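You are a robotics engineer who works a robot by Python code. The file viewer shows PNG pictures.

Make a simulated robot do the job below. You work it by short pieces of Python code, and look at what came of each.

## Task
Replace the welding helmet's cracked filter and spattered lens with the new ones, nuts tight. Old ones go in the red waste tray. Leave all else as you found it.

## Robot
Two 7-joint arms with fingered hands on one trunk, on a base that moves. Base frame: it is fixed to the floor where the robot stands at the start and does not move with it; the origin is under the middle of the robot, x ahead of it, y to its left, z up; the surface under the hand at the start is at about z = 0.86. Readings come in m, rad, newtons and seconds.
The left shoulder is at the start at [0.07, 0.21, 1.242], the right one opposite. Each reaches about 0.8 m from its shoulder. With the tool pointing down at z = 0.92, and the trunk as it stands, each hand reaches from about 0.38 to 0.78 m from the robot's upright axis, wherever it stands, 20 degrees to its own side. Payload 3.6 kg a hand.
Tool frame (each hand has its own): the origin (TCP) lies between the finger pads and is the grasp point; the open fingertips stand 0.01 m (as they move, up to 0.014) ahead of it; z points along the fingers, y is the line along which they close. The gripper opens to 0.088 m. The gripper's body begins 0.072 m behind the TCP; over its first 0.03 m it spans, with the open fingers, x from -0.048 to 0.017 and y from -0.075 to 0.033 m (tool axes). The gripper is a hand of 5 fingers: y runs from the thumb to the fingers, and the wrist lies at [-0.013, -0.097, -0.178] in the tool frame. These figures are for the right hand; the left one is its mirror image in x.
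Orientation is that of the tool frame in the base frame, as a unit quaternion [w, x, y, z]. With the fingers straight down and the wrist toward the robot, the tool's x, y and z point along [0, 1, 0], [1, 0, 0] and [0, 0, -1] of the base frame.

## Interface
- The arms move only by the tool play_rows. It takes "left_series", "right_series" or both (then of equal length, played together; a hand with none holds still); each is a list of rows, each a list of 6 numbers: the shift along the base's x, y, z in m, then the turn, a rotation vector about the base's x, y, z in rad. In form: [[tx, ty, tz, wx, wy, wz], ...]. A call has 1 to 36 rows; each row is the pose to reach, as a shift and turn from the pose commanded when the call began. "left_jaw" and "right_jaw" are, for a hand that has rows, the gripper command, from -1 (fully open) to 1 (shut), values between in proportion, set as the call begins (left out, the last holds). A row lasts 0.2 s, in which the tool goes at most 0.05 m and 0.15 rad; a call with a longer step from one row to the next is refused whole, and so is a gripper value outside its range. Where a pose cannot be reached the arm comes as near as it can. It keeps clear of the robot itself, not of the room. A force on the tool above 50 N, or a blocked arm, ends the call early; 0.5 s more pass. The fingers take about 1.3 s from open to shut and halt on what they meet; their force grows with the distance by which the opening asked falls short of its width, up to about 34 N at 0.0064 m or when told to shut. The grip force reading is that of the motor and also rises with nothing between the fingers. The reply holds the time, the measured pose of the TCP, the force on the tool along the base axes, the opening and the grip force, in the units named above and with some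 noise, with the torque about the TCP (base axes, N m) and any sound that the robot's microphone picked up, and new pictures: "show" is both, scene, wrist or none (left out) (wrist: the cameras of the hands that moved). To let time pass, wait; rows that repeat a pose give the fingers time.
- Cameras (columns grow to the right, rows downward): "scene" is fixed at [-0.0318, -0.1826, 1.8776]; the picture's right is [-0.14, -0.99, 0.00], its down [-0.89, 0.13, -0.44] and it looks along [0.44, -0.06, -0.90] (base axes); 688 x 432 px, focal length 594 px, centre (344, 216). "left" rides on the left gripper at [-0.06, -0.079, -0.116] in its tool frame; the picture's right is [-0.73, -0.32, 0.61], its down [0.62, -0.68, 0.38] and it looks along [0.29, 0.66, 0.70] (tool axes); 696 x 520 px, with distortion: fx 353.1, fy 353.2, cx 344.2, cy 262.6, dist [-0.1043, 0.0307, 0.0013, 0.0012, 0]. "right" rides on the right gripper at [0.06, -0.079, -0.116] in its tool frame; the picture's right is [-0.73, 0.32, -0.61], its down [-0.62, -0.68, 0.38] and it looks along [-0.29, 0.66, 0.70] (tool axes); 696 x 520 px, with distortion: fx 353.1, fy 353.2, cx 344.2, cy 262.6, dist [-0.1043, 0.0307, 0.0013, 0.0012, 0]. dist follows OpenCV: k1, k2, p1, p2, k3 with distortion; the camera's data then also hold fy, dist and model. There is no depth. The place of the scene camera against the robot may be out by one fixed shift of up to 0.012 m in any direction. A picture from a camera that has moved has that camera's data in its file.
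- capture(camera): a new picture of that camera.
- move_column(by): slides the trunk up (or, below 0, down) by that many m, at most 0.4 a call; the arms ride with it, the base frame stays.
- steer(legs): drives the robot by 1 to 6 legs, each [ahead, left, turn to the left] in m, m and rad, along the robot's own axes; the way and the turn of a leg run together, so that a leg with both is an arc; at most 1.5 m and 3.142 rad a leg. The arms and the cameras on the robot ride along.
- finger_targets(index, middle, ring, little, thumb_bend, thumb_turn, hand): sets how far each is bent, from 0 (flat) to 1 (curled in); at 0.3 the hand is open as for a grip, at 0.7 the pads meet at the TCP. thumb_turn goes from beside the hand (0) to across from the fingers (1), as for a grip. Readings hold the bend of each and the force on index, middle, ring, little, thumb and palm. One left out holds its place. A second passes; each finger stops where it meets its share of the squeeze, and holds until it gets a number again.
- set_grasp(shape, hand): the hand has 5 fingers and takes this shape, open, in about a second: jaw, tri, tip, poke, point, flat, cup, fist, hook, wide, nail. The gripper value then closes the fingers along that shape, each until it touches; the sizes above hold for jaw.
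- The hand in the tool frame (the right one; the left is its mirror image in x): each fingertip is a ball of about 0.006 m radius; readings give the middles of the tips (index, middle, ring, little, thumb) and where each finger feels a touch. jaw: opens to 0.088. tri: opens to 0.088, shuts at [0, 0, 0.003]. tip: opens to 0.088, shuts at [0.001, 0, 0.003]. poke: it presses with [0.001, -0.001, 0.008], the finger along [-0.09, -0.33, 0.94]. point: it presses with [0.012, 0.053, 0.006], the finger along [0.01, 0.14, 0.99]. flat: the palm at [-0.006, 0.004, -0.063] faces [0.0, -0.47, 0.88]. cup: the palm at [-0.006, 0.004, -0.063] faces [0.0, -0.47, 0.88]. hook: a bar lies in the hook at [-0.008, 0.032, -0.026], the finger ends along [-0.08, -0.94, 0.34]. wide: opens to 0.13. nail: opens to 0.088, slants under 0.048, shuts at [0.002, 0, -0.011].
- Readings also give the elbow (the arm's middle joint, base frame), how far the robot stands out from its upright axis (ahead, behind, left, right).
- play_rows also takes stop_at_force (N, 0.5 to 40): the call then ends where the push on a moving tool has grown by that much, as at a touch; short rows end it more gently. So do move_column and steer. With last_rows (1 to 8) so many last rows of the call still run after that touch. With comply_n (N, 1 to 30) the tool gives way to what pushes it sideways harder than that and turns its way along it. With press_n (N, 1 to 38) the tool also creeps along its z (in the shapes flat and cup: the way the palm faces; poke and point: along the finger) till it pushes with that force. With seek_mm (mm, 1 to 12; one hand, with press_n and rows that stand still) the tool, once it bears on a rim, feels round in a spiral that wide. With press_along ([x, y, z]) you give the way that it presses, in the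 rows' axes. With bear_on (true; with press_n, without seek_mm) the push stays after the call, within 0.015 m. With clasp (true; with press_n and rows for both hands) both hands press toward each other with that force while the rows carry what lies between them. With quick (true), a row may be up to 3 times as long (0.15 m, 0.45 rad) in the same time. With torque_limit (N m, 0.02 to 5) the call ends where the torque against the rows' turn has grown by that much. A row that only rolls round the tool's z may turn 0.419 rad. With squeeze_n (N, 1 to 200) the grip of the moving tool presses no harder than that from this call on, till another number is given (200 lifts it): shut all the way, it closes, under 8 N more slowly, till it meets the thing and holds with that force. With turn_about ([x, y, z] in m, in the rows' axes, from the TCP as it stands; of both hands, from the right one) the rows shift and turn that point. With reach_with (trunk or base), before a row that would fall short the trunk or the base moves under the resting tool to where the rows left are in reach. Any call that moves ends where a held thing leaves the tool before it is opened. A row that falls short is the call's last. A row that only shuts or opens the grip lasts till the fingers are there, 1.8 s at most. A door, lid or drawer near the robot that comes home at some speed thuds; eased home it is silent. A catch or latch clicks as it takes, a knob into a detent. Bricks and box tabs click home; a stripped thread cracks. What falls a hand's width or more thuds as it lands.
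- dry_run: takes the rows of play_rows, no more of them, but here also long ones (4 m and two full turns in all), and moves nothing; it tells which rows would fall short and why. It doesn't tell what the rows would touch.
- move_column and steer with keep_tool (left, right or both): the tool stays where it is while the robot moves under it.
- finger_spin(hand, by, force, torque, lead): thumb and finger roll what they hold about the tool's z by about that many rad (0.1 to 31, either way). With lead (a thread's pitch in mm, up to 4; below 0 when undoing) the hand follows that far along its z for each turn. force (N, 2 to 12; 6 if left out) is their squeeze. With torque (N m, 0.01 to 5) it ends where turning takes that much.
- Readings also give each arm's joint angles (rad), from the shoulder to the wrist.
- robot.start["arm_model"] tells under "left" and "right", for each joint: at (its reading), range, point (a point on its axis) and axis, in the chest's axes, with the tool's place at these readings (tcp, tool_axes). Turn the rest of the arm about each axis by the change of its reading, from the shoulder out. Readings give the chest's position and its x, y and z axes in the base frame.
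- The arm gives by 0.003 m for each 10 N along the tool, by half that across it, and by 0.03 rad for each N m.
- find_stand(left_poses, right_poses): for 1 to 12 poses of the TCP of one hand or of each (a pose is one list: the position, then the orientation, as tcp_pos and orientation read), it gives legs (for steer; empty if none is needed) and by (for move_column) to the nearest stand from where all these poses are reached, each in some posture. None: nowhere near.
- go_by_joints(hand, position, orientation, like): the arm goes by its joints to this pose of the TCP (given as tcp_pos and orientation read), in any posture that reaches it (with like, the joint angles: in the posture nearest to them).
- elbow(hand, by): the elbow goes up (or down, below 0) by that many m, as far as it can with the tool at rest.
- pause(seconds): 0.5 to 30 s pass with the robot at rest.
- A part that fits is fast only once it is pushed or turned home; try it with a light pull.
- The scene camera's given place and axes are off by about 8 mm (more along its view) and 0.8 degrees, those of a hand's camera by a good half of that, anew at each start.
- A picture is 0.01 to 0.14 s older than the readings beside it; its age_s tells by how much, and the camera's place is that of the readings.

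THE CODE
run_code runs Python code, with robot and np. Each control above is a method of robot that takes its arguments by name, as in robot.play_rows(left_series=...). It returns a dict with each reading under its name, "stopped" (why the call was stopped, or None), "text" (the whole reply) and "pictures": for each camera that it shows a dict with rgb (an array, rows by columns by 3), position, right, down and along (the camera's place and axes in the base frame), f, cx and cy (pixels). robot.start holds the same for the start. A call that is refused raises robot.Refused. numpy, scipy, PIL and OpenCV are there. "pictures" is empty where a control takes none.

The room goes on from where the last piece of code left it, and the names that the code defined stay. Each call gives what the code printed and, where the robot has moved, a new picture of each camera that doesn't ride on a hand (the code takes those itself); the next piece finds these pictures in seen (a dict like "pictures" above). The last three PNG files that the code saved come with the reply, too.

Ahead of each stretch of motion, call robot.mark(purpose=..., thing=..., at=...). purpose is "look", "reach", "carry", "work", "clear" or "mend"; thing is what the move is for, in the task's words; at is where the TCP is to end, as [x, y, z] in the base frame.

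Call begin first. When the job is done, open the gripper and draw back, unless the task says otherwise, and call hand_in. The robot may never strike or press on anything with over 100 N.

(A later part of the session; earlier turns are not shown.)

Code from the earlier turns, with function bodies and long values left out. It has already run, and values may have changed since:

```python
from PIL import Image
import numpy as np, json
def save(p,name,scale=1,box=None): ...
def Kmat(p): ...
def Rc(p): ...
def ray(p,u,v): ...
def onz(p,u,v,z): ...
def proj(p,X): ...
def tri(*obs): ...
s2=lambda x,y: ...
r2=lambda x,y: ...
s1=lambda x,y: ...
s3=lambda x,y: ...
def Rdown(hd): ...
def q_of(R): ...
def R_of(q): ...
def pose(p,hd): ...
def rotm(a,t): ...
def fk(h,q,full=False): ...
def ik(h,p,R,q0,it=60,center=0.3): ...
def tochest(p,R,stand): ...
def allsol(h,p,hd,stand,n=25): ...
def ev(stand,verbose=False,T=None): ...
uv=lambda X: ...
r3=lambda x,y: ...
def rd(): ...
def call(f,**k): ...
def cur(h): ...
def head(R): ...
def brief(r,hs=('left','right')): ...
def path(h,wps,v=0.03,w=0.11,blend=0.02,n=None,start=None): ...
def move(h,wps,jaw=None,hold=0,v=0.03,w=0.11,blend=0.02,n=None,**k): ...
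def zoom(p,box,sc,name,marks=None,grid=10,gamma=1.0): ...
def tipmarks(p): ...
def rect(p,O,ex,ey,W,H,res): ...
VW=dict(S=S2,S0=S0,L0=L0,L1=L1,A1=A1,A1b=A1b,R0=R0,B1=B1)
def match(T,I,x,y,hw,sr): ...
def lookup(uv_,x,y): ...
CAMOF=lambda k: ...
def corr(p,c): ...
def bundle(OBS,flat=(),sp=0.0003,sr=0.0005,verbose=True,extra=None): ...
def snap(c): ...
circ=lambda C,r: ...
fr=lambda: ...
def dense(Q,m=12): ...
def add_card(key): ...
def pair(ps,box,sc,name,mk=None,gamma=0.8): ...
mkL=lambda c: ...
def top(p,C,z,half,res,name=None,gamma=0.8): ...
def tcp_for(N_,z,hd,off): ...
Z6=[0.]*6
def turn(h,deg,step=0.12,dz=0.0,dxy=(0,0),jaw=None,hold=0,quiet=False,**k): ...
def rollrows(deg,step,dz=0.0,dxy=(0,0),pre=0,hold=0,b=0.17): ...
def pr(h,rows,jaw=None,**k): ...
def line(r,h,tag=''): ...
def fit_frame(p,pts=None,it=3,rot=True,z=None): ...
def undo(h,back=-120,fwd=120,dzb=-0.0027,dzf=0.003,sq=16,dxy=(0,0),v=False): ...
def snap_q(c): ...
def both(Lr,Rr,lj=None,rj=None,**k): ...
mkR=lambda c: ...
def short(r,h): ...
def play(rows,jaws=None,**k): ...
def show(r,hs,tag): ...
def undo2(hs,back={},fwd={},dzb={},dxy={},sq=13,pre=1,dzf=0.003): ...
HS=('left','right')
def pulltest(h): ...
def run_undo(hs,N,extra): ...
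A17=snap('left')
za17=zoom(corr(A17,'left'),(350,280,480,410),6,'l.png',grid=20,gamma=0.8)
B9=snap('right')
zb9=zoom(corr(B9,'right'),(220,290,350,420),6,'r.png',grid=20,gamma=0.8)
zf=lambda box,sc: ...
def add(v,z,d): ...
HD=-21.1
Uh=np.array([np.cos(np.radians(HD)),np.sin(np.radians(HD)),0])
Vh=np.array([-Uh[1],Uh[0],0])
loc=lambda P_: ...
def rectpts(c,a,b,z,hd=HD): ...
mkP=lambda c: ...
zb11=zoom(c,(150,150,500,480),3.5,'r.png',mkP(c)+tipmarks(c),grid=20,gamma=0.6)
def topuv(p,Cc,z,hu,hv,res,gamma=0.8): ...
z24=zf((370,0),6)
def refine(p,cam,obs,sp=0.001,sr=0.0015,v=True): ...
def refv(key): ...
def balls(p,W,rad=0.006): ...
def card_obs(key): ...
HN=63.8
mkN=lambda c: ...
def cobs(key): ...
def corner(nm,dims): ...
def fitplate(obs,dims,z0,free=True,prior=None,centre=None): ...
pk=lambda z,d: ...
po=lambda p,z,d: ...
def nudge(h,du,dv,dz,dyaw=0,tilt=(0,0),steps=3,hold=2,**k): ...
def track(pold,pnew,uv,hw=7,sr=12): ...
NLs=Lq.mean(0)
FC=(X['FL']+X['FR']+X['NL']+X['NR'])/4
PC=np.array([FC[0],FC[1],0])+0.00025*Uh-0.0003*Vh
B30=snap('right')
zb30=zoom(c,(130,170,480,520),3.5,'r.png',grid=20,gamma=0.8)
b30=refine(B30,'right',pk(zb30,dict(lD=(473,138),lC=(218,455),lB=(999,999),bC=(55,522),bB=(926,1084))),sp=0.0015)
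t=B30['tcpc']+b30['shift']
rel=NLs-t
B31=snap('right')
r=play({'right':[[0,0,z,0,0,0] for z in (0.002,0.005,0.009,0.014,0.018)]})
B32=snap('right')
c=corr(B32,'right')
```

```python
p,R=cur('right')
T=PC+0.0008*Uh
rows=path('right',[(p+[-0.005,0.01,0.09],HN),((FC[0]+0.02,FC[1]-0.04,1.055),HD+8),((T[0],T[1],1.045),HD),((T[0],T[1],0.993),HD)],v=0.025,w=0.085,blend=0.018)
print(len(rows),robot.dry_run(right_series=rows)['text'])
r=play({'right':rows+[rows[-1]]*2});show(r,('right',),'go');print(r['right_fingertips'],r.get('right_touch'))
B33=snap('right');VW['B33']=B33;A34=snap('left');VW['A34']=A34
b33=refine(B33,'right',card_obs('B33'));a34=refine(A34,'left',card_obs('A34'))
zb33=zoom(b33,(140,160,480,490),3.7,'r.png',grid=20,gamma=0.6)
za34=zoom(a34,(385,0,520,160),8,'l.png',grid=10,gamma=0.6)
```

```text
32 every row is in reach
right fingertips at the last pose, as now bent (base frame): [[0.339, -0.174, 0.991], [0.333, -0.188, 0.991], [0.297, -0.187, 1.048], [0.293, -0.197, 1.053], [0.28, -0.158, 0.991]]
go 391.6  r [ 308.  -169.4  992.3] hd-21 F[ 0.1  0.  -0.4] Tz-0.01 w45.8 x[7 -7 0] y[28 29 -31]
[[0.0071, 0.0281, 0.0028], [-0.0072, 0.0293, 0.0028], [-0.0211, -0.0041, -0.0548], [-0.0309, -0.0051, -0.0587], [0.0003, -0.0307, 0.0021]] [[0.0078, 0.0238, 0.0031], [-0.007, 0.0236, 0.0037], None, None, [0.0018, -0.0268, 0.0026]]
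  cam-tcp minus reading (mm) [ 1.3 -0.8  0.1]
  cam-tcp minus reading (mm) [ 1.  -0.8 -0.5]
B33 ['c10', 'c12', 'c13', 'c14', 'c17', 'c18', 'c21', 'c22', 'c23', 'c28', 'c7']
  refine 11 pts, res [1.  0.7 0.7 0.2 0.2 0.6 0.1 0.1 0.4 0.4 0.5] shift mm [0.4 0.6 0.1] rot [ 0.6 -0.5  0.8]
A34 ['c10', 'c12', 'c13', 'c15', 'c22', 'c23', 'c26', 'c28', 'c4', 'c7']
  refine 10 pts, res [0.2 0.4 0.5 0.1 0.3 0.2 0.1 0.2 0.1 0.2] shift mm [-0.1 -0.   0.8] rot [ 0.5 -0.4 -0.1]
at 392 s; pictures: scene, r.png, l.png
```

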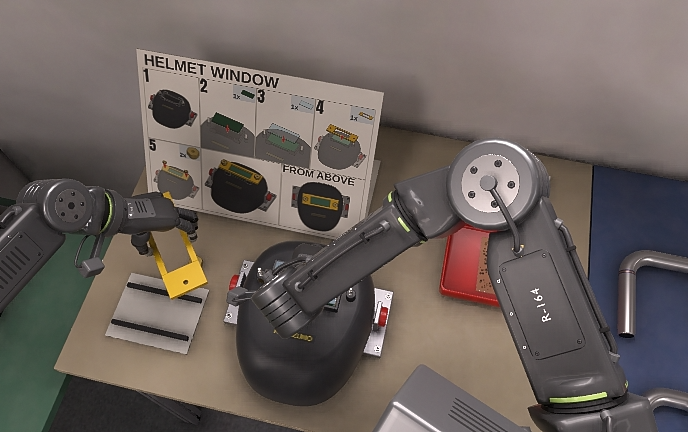

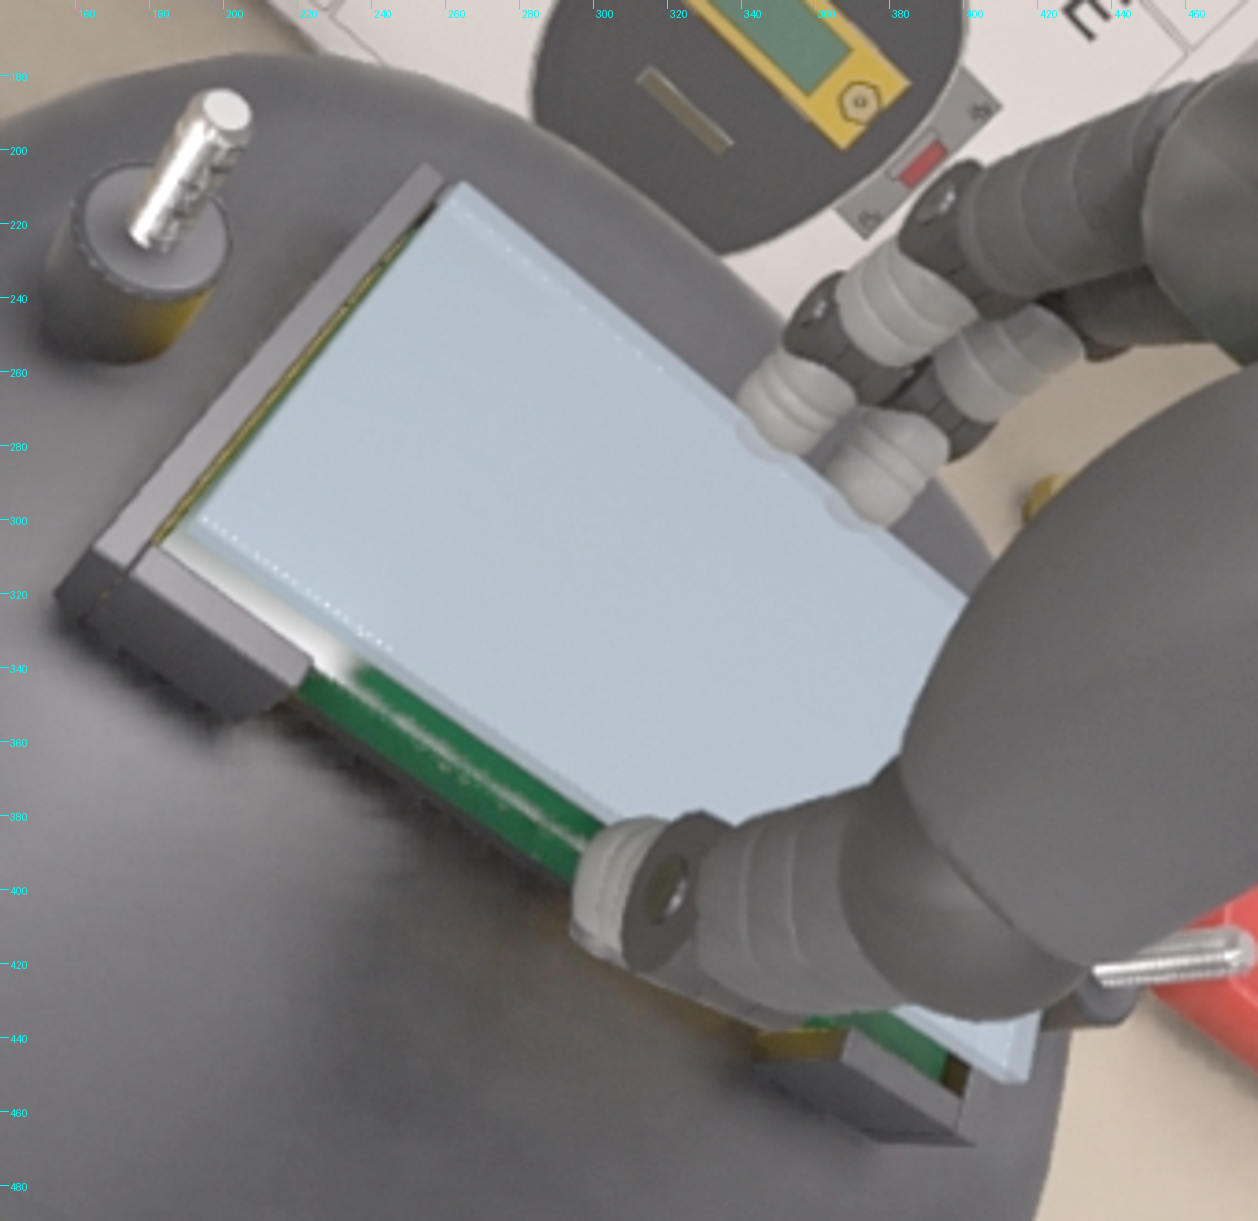

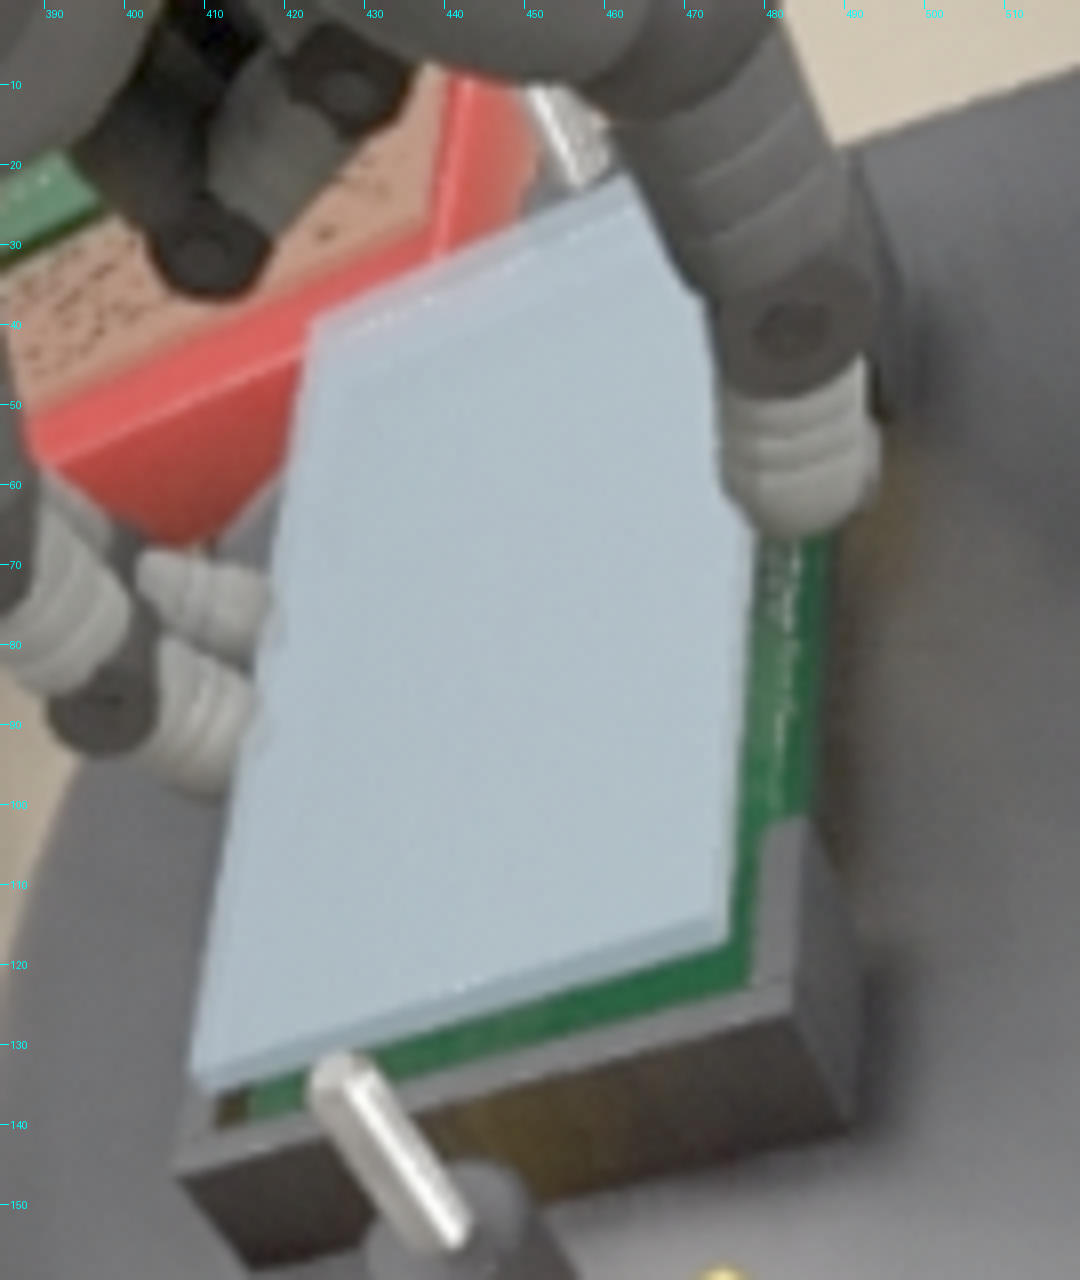

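```python
b33=refine(B33,'right',cobs('B33')+pk(zb33,dict(pFL=(425,163),pNL=(92,546),gNL=(52,595),sL=(226,112),pNR=(975,1145),eNL=(300,689)))*3)
a34=refine(A34,'left',cobs('A34')+pk(za34,dict(pFL=(173,1177),pNL=(792,1008),gNL=(855,1129),sL=(343,1075),eNL=(805,818)))*3)
obs=po(b33,zb33,dict(FL=(461,179),NL=(198,518),NLb=(186,535),NR=(1027,1080),NRb=(1006,1083)))+po(a34,za34,dict(FL=(189,1073),NL=(713,912),NLb=(727,939),FLb=(204,1094),FR=(310,320)))
xl=fitplate(obs,(0.0508,0.108,0.0033),0.991)
print('tcp',loc(B33['tcpc']+b33['shift']))
```

```text
refine 29 pts, res [1.2 0.7 0.8 0.3 0.  0.4 0.1 0.1 0.3 0.2 0.8 0.4 1.  0.9 0.6 0.2 2.2 0.4 1.  0.9 0.6 0.2 2.2 0.4 1.  0.9 0.6 0.2 2.2] shift mm [0.1 0.3 0.1] rot [ 1.6 -0.5 -0.9]
  refine 25 pts, res [0.1 0.4 0.5 0.2 0.2 0.2 0.1 0.2 0.3 0.1 0.6 0.4 0.5 0.9 0.5 0.6 0.4 0.5 0.9 0.5 0.6 0.4 0.5 0.9 0.5] shift mm [0.2 0.2 0.7] rot [ 1.1 -0.1  0.5]
plate u,v,ztop mm [  0.39  -0.69 991.22] sd [0.16 0.33 0.33] rot u,v,z deg [-0.62  0.17  0.8 ] sd [0.35 0.38 0.17] dims [ 50.9 108.6   3.5]
   res [0.7, 0.4, 1.0, 0.3, 0.5, 0.1, 0.3, 0.3, 0.3, 0.2]
tcp [  1.8  -1.5 992.5]
at 392 s; pictures: none, as the robot has not moved
```

```python
r=nudge('right',-0.3,0.6,-4.0,-0.8,tilt=(0.4,0))
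B34=snap('right');VW['B34']=B34;A35=snap('left');VW['A35']=A35
b34=refine(B34,'right',card_obs('B34'));a35=refine(A35,'left',card_obs('A35'))
zb34=zoom(b34,(140,160,480,490),3.7,'r.png',grid=20,gamma=0.6)
za35=zoom(a35,(385,0,520,160),8,'l.png',grid=10,gamma=0.6)
```

```text
nudge 392.6  r [ 310.6 -170.4  989.7] hd-22 F[ 0.1 -0.4 -0.6] Tz0.02 w45.8 x[7 -7 0] y[28 29 -31]
  cam-tcp minus reading (mm) [-0.7  1.6 -0.4]
  cam-tcp minus reading (mm) [ 0.9 -0.8 -0.5]
B34 ['c10', 'c12', 'c13', 'c14', 'c17', 'c18', 'c21', 'c22', 'c23', 'c28', 'c7']
  refine 11 pts, res [1.9 0.3 0.9 0.4 0.1 0.4 0.1 0.6 0.1 0.9 0.9] shift mm [ 0.9 -0.6  0.2] rot [0.2 0.1 1.2]
A35 ['c10', 'c12', 'c13', 'c15', 'c22', 'c23', 'c26', 'c28', 'c4', 'c7']
  refine 10 pts, res [0.2 0.4 0.4 0.1 0.3 0.3 0.1 0.2 0.1 0.2] shift mm [-0.1 -0.   0.8] rot [ 0.5 -0.5 -0.1]
at 393 s; pictures: scene, r.png, l.png
```

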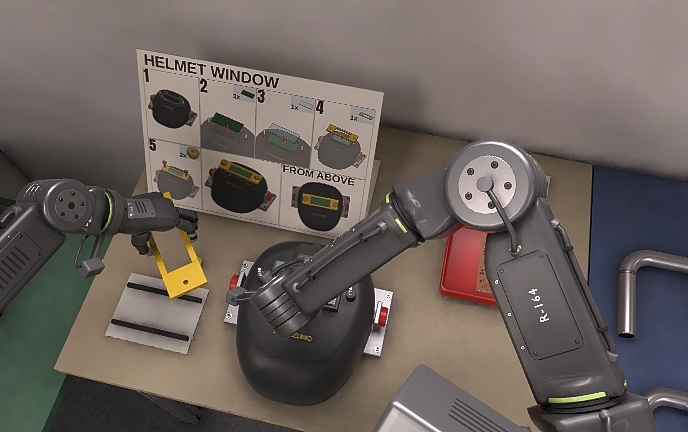

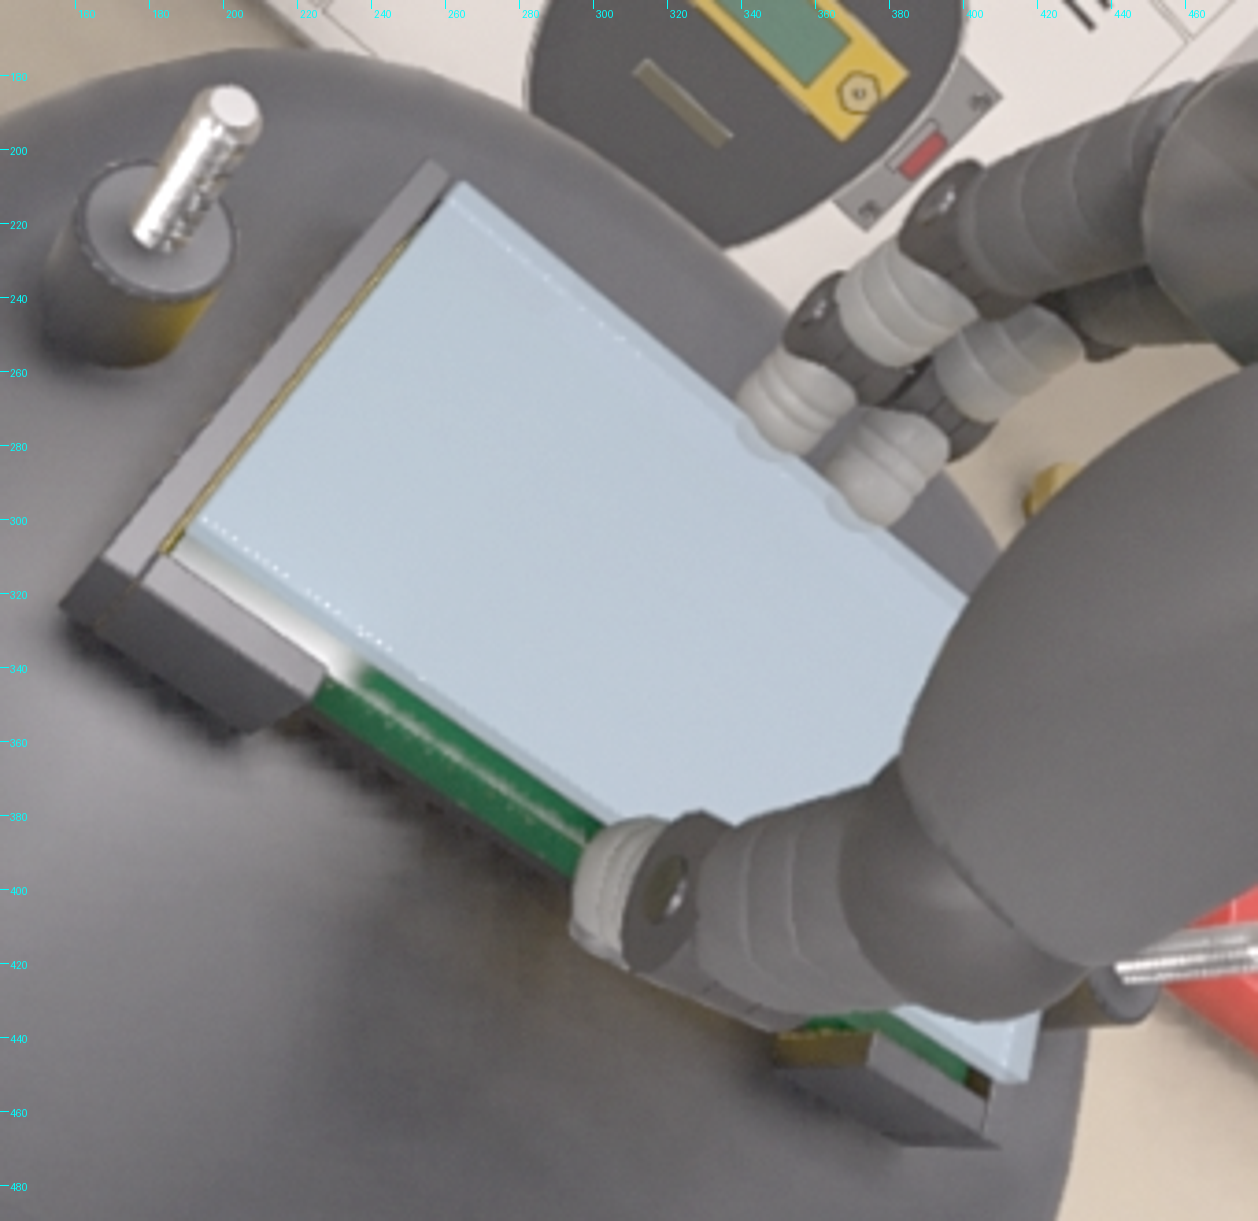

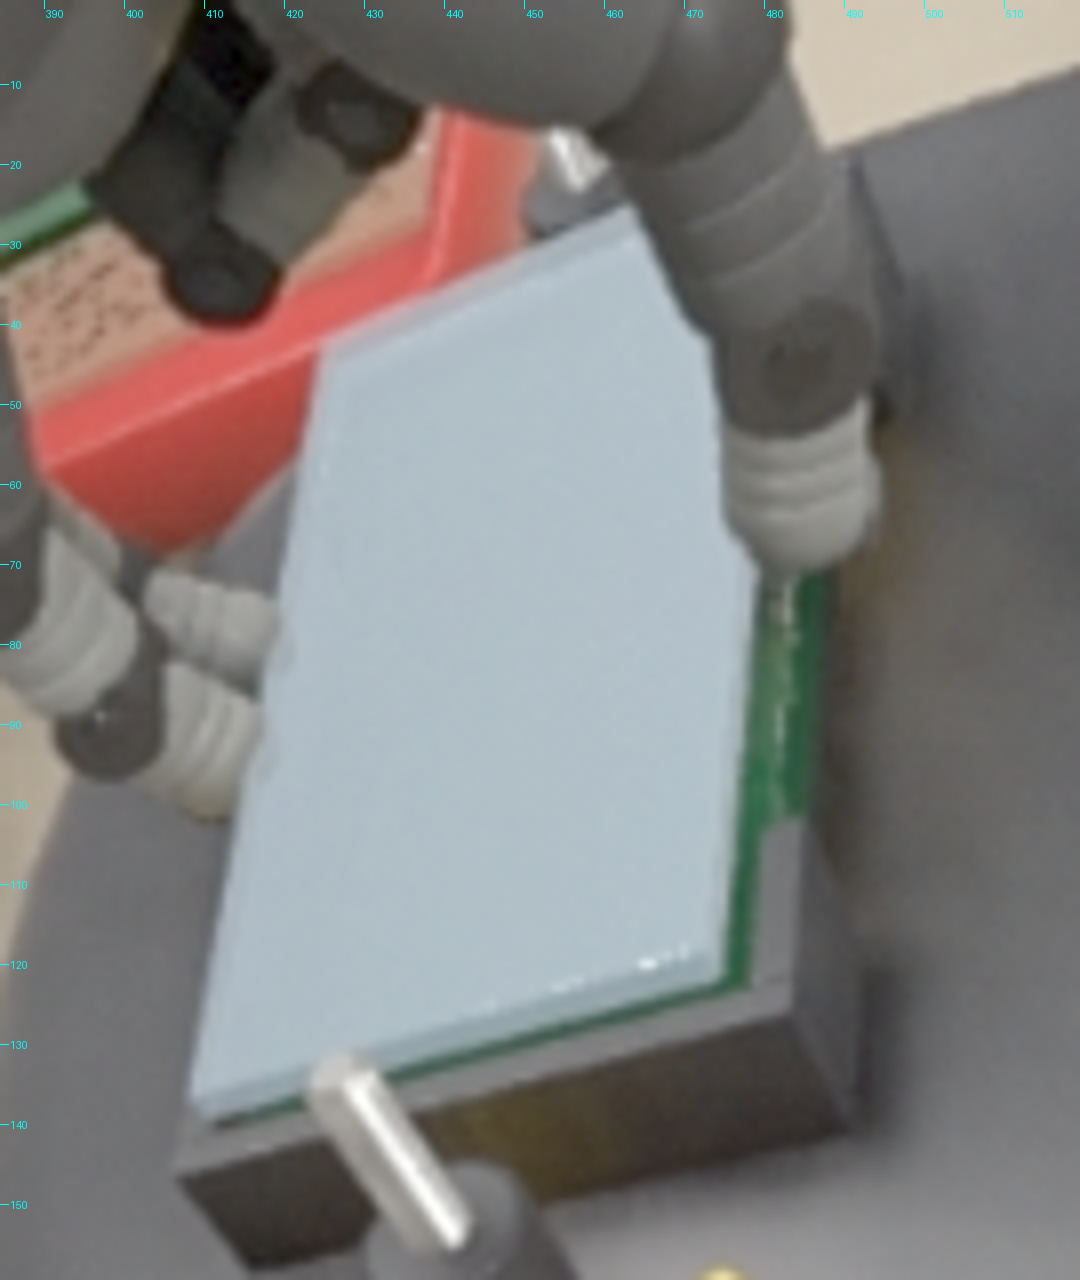

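```python
b34=refine(B34,'right',cobs('B34')+pk(zb34,dict(pFL=(431,156),pNL=(100,556),gNL=(57,605),sL=(234,108),pNR=(1001,1148),eNL=(314,699)))*3)
a35=refine(A35,'left',cobs('A35')+pk(za35,dict(pFL=(173,1177),pNL=(792,1008),gNL=(855,1129),sL=(343,1075),eNL=(805,818)))*3)
obs=po(b34,zb34,dict(FL=(461,179),NL=(198,518),NLb=(186,535),NR=(1027,1080),NRb=(1006,1083)))+po(a35,za35,dict(FL=(188,1101),NL=(709,944),NLb=(724,973),FLb=(203,1121),FR=(320,346)))
xl=fitplate(obs,(0.0508,0.108,0.0033),0.987)
print('tcp',loc(B34['tcpc']+b34['shift']))
```

```text
refine 29 pts, res [1.7 0.5 1.2 0.2 0.6 0.6 0.3 0.6 0.2 0.8 1.4 1.  0.9 1.  0.8 0.3 1.9 1.  0.9 1.  0.8 0.3 1.9 1.  0.9 1.  0.8 0.3 1.9] shift mm [ 0.1 -0.6 -0.1] rot [ 2.3  1.3 -0.6]
  refine 25 pts, res [0.2 0.3 0.5 0.2 0.3 0.2 0.1 0.2 0.3 0.2 0.6 0.4 0.5 0.9 0.5 0.6 0.4 0.5 0.9 0.5 0.6 0.4 0.5 0.9 0.5] shift mm [0.3 0.1 0.7] rot [ 1.1 -0.1  0.6]
plate u,v,ztop mm [  1.05   0.16 988.32] sd [0.16 0.32 0.33] rot u,v,z deg [-0.63  0.62  0.03] sd [0.34 0.38 0.17] dims [ 51.3 108.2   3.5]
   res [0.7, 0.4, 0.9, 0.4, 0.4, 0.2, 0.4, 0.3, 0.5, 0.3]
tcp [  2.1  -0.8 989.2]
at 393 s; pictures: none, as the robot has not moved
```

```python
d=(-1.0*Uh-0.1*Vh)/1000
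rows=[[float(d[0]*min(1,z/0.0005)),float(d[1]*min(1,z/0.0005)),-z,0,0,0] for z in (0.0005,0.001,0.002,0.003,0.004,0.005,0.006,0.0068)]
r=play({'right':rows+[rows[-1]]},stop_at_force=2.0);show(r,('right',),'down');print(r['right_finger forces'],r['right_wrist_torque'],r.get('right_touch'))
B35=snap('right');VW['B35']=B35;A36=snap('left');VW['A36']=A36
b35=refine(B35,'right',card_obs('B35'));a36=refine(A36,'left',card_obs('A36'));print('tcp',loc(B35['tcpc']+b35['shift']))
zb35=zoom(b35,(140,160,480,490),3.7,'r.png',grid=20,gamma=0.6)
za36=zoom(a36,(385,0,520,160),8,'l.png',grid=10,gamma=0.6)
```

```text
down 395.2 stopped in row 9 (right hand): the force on the tool changed by as much as was asked; the commanded pose now lies on the row's line, as far along as the tool got r [ 309.1 -168.   984.3] hd-22 F[0.7 0.  0.5] Tz-0.02 w45.8 x[7 -7 -0] y[28 28 -32]
[3.5, 2.5, 0.1, 0.0, 6.3, 0.1] [0.02, -0.02, -0.02] [[0.0079, 0.0241, 0.0035], [-0.0065, 0.0243, 0.0029], None, None, [0.0, -0.0272, 0.0029]]
  cam-tcp minus reading (mm) [1.1 0.1 0.8]
  cam-tcp minus reading (mm) [ 0.9 -0.7 -0.5]
B35 ['c10', 'c12', 'c13', 'c14', 'c17', 'c18', 'c21', 'c22', 'c23', 'c28', 'c7']
  refine 11 pts, res [1.  0.5 0.7 0.2 0.5 0.8 0.3 0.2 0.2 0.1 0.1] shift mm [ 0.1 -0.1 -0.6] rot [-0.2 -0.7  1.3]
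A36 ['c10', 'c12', 'c13', 'c15', 'c22', 'c23', 'c26', 'c28', 'c4', 'c7']
  refine 10 pts, res [0.4 0.4 0.4 0.1 0.3 0.3 0.1 0.2 0.1 0.2] shift mm [-0.1 -0.1  0.8] rot [ 0.5 -0.5  0. ]
tcp [  1.9   0.6 984.4]
at 395 s; pictures: scene, r.png, l.png
```

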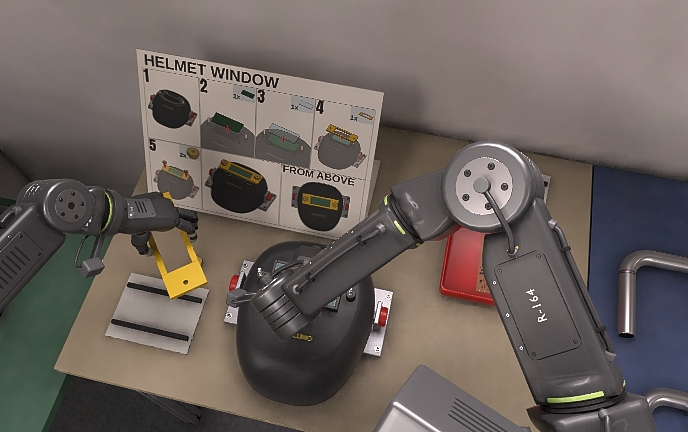

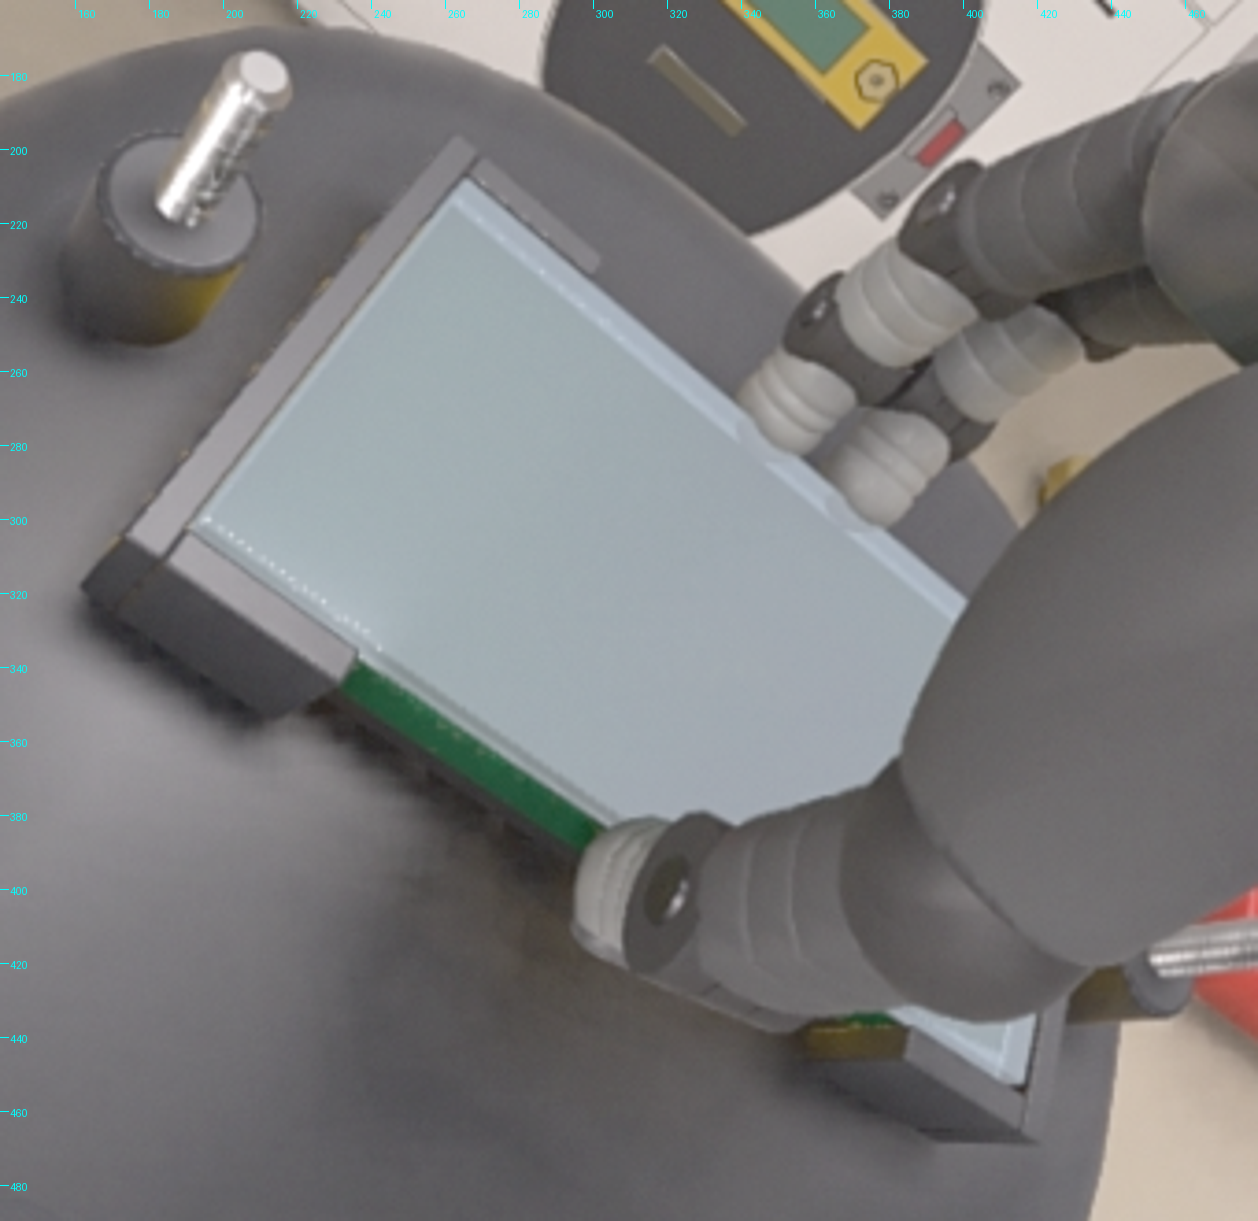

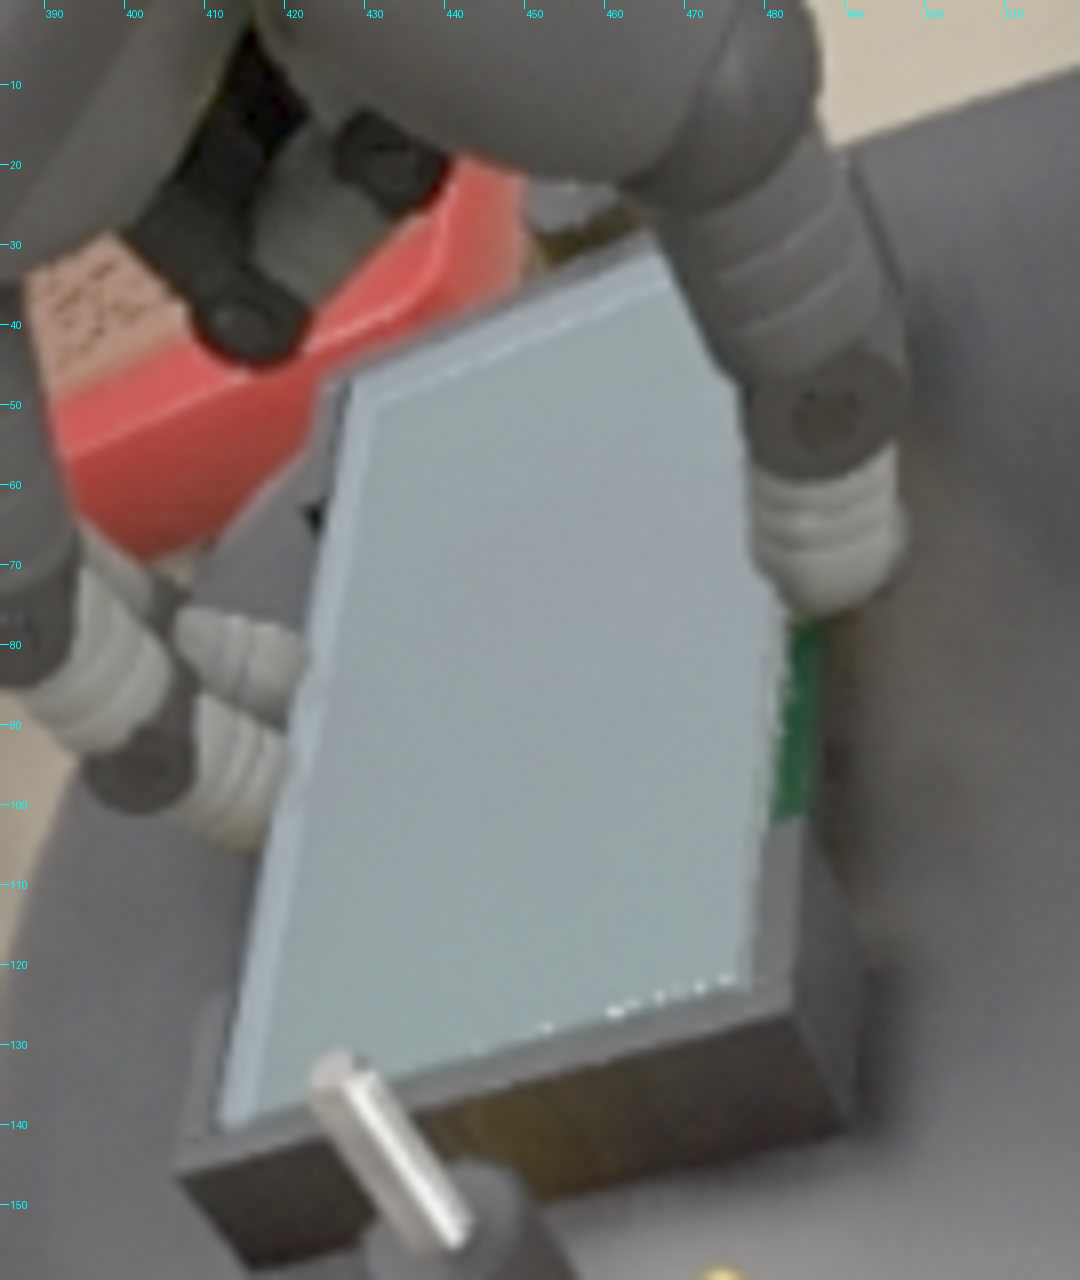

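```python
robot.mark(purpose='clear',thing='new lens',at=[0.308,-0.168,1.03])
r=play({'right':[Z6]},-0.42);show(r,('right',),'open')
B36=snap('right');VW['B36']=B36;A37=snap('left');VW['A37']=A37
zb36=zoom(corr(B36,'right'),(140,160,480,490),3,'r.png',grid=20,gamma=0.6)
za37=zoom(corr(A37,'left'),(385,0,520,160),7,'l.png',grid=10,gamma=0.6)
b9=corr(B9,'right');a17=corr(A17,'left')
PNR=onz(b9,*zb9(393,372),0.877);PNL=onz(a17,*za17(312,413),0.877);print(PNR,PNL)
Image.fromarray(np.hstack([top(a17,PNL,0.877,0.025,0.0001),top(b9,PNR,0.877,0.025,0.0001)])).save('a.png')
```

```text
open 396.9  r [ 309.2 -168.   984.4] hd-22 F[ 0.2  0.1 -0.1] Tz0.00 w61.8 x[7 -7 0] y[37 37 -38]
  cam-tcp minus reading (mm) [1.  0.1 0.7]
  cam-tcp minus reading (mm) [ 0.9 -0.8 -0.5]
[ 0.4313 -0.3751  0.877 ] [0.4204 0.0285 0.877 ]
at 397 s; pictures: scene, r.png, l.png, a.png
```

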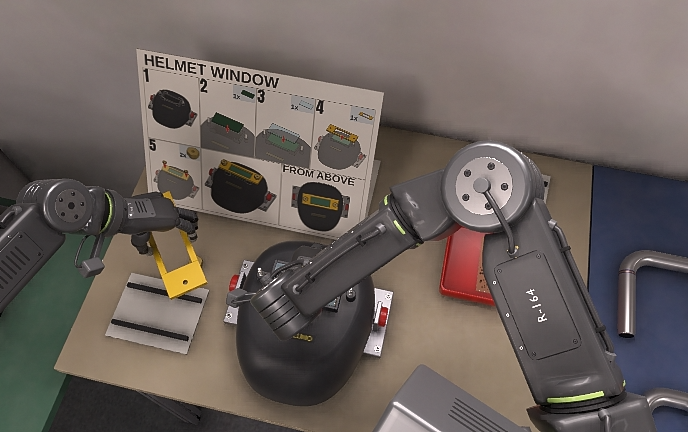

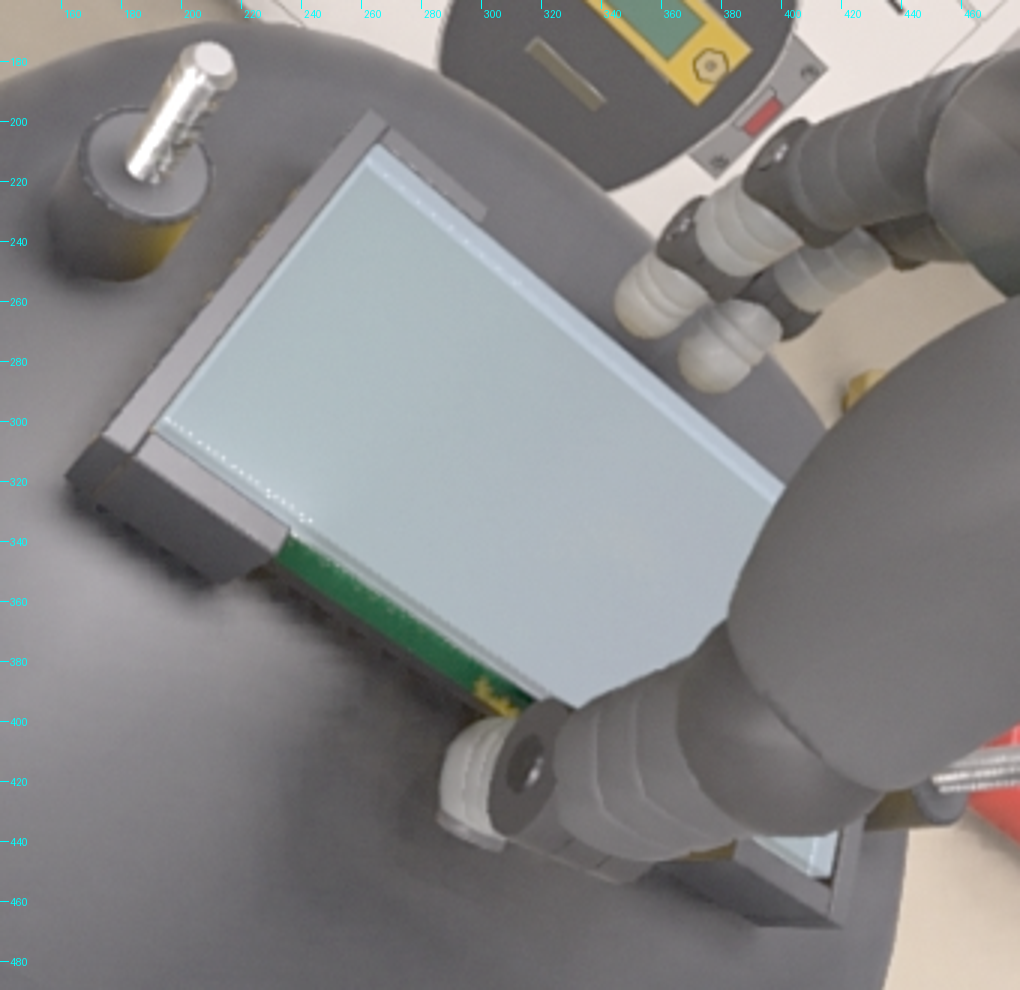

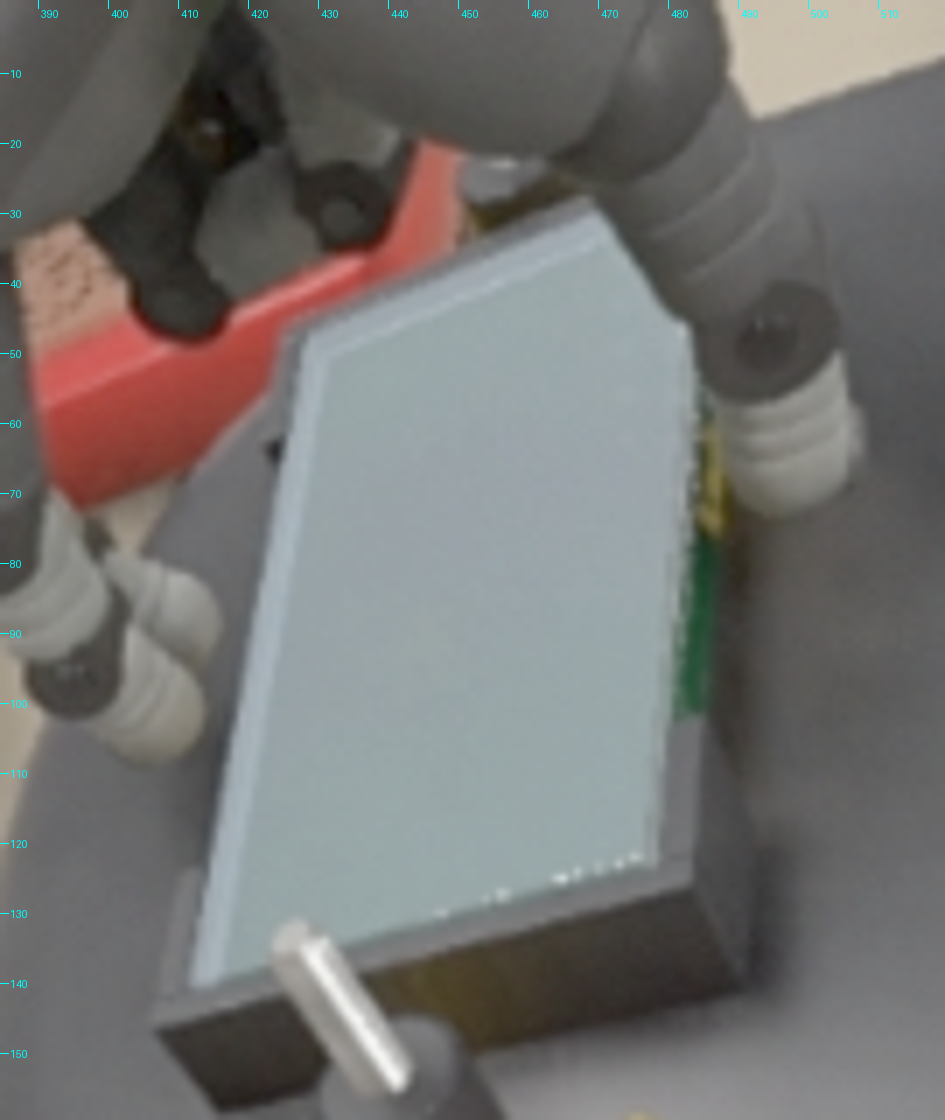

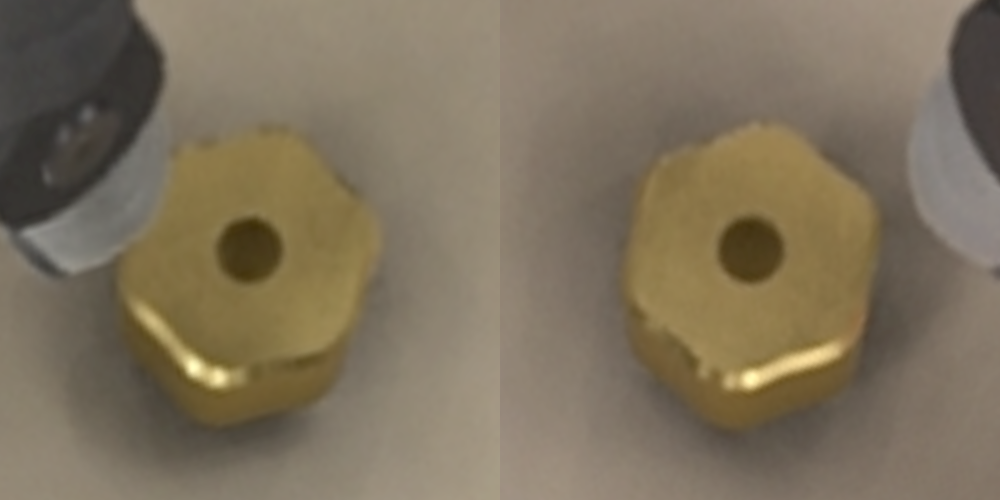

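```python
b36=refine(B36,'right',card_obs('B36')+pk(zb36,dict(pFL=(372,109),pNL=(102,435),gNL=(65,477),sL=(213,60),pNR=(843,926),eNL=(274,556)))*3)
a37=refine(A37,'left',card_obs('A37')+pk(za37,dict(pFL=(153,1028),pNL=(692,882),gNL=(748,987),sL=(300,940),eNL=(703,716)))*3)
obs=po(b36,zb36,dict(FL=(378,141),NL=(160,418),NR=(830,876)))+po(a37,za37,dict(FL=(192,986),NL=(650,858),FR=(308,327)))
xl=fitplate(obs,(0.0508,0.108,0.0033),0.983)
b11=refv('B11');a24=refv('A24')
xo=fitplate(po(b11,zb11,dict(FL=(424,182),NR=(957,1040)))+po(a24,z24,dict(FL=(266,845),FR=(368,284),NL=(660,738))),(0.0508,0.108,0.0033),0.983)
Image.fromarray(np.vstack([np.hstack([topuv(p,PC+0.045*Vh,0.9825,0.036,0.022,0.00012,0.6) for p in (b11,b36,a24,a37)])])).save('a.png')
```

```text
B36 ['c10', 'c12', 'c13', 'c14', 'c17', 'c18', 'c21', 'c22', 'c23', 'c28', 'c7']
  refine 29 pts, res [0.9 0.6 1.3 0.3 1.  0.4 0.1 0.1 0.2 0.2 0.1 0.9 0.8 0.6 0.3 0.4 0.4 0.9 0.8 0.6 0.3 0.4 0.4 0.9 0.8 0.6 0.3 0.4 0.4] shift mm [-0.5 -0.6 -1. ] rot [ 2.1 -0.5 -0.3]
A37 ['c10', 'c12', 'c13', 'c15', 'c22', 'c23', 'c26', 'c28', 'c4', 'c7']
  refine 25 pts, res [0.2 0.3 0.6 0.2 0.3 0.3 0.1 0.2 0.2 0.2 0.3 0.4 0.5 0.9 0.6 0.3 0.4 0.5 0.9 0.6 0.3 0.4 0.5 0.9 0.6] shift mm [0.4 0.3 0.8] rot [1.3 0.1 0.6]
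plate u,v,ztop mm [ -0.32   1.18 984.23] sd [0.22 0.37 0.39] rot u,v,z deg [-0.23 -0.44 -0.1 ] sd [0.35 0.49 0.17] dims [ 50.6 107.7   3.3]
   res [0.1, 0.2, 0.2, 0.6, 0.7, 0.5]
  refine 19 pts, res [0.5 0.5 0.1 0.4 0.5 0.6 0.3 0.5 0.6 0.1 0.2 0.3 0.1 0.7 0.3 0.3 0.4 0.7 0.5] shift mm [-0.6  0.1 -0.2] rot [ 1.1  0.5 -2.7]
  refine 19 pts, res [0.5 0.1 0.2 0.2 0.2 0.3 0.2 0.3 0.6 0.6 0.  0.1 0.2 0.2 0.1 0.1 0.2 0.1 0.2] shift mm [-0.5  0.6  0. ] rot [-0.5  0.5  0.3]
plate u,v,ztop mm [  0.16  -0.05 982.72] sd [0.3  0.6  0.55] rot u,v,z deg [-0.24  0.33  0.3 ] sd [0.45 0.59 0.28] dims [ 51.2 108.7   3.3]
   res [0.1, 0.2, 0.1, 0.4, 0.4]
at 397 s; pictures: a.png
```

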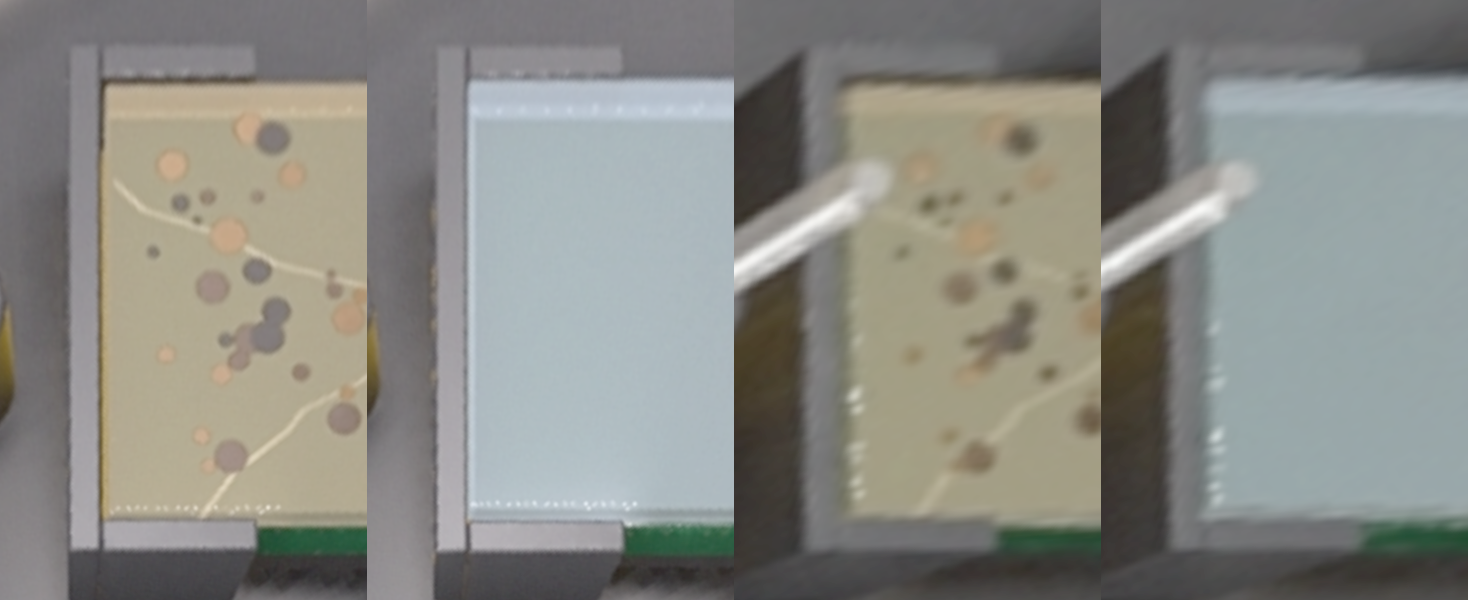

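```python
robot.mark(purpose='carry',thing='yellow frame',at=[0.308,-0.168,0.992])
p,R=cur('right')
Rr=path('right',[(p+[0,0,0.07],HD),((0.41,-0.385,1.05),78)],v=0.03,w=0.11,blend=0.022)
Lr=[Z6]*5+path('left',[((FC[0]+0.003,FC[1]+0.008,1.045),HD),((FC[0],FC[1],1.022),HD)],v=0.022,w=0.07,blend=0.015)
m=max(len(Lr),len(Rr));print(len(Lr),len(Rr))
print(robot.dry_run(left_series=Lr+[Lr[-1]]*(m-len(Lr)),right_series=Rr+[Rr[-1]]*(m-len(Rr)))['text'])
r=play({'left':Lr+[Lr[-1]]*2,'right':Rr},{'left':None,'right':0.1});show(r,HS,'go');print(r['left_fingertips'],r.get('left_touch'))
A38=snap('left');VW['A38']=A38;B37=snap('right');VW['B37']=B37
a38=refine(A38,'left',card_obs('A38'))
za38=zoom(a38,(200,140,620,490),3,'l.png',grid=20,gamma=0.7)
save(B37,'r.png',1.6)
```

```text
23 24
every row is in reach
left fingertips at the last pose, as now bent (base frame): [[0.336, -0.187, 1.018], [0.341, -0.173, 1.019], [0.312, -0.148, 1.077], [0.315, -0.138, 1.081], [0.278, -0.156, 1.02]]
right fingertips at the last pose, as now bent (base frame): [[0.411, -0.349, 1.047], [0.424, -0.352, 1.047], [0.429, -0.397, 1.097], [0.438, -0.399, 1.103], [0.402, -0.423, 1.048]]
go 403.3  l [ 309.1 -168.  1020.4] hd-21 F[-0.3  0.4 -1.3] Tz0.02 w51.4 x[-7 8 -0] y[32 32 -33] | r [ 409.8 -384.1 1050.4] hd78 F[ 0.2 -0.3  0. ] Tz-0.01 w39.1 x[7 -6 -0] y[26 25 -27]
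[[-0.0069, 0.0321, 0.004], [0.0084, 0.0318, 0.0029], [0.0216, -0.004, -0.0551], [0.0304, -0.0045, -0.0593], [-0.0002, -0.033, 0.0018]] [[-0.0072, 0.0296, 0.0032], [0.0073, 0.0285, 0.0033], None, None, [0.0008, -0.0291, 0.0012]]
  cam-tcp minus reading (mm) [1.7 0.7 1.1]
  cam-tcp minus reading (mm) [ 0.8 -0.7 -0.3]
A38 ['c0', 'c1', 'c10', 'c12', 'c13', 'c15', 'c23', 'c25', 'c26', 'c28', 'c30', 'c6']
  refine 12 pts, res [0.4 0.1 1.2 0.3 1.5 0.5 0.2 0.  0.5 0.2 0.  0.3] shift mm [-0.3 -0.3  1. ] rot [ 0.3 -0.8  0.3]
at 403 s; pictures: scene, l.png, r.png
```

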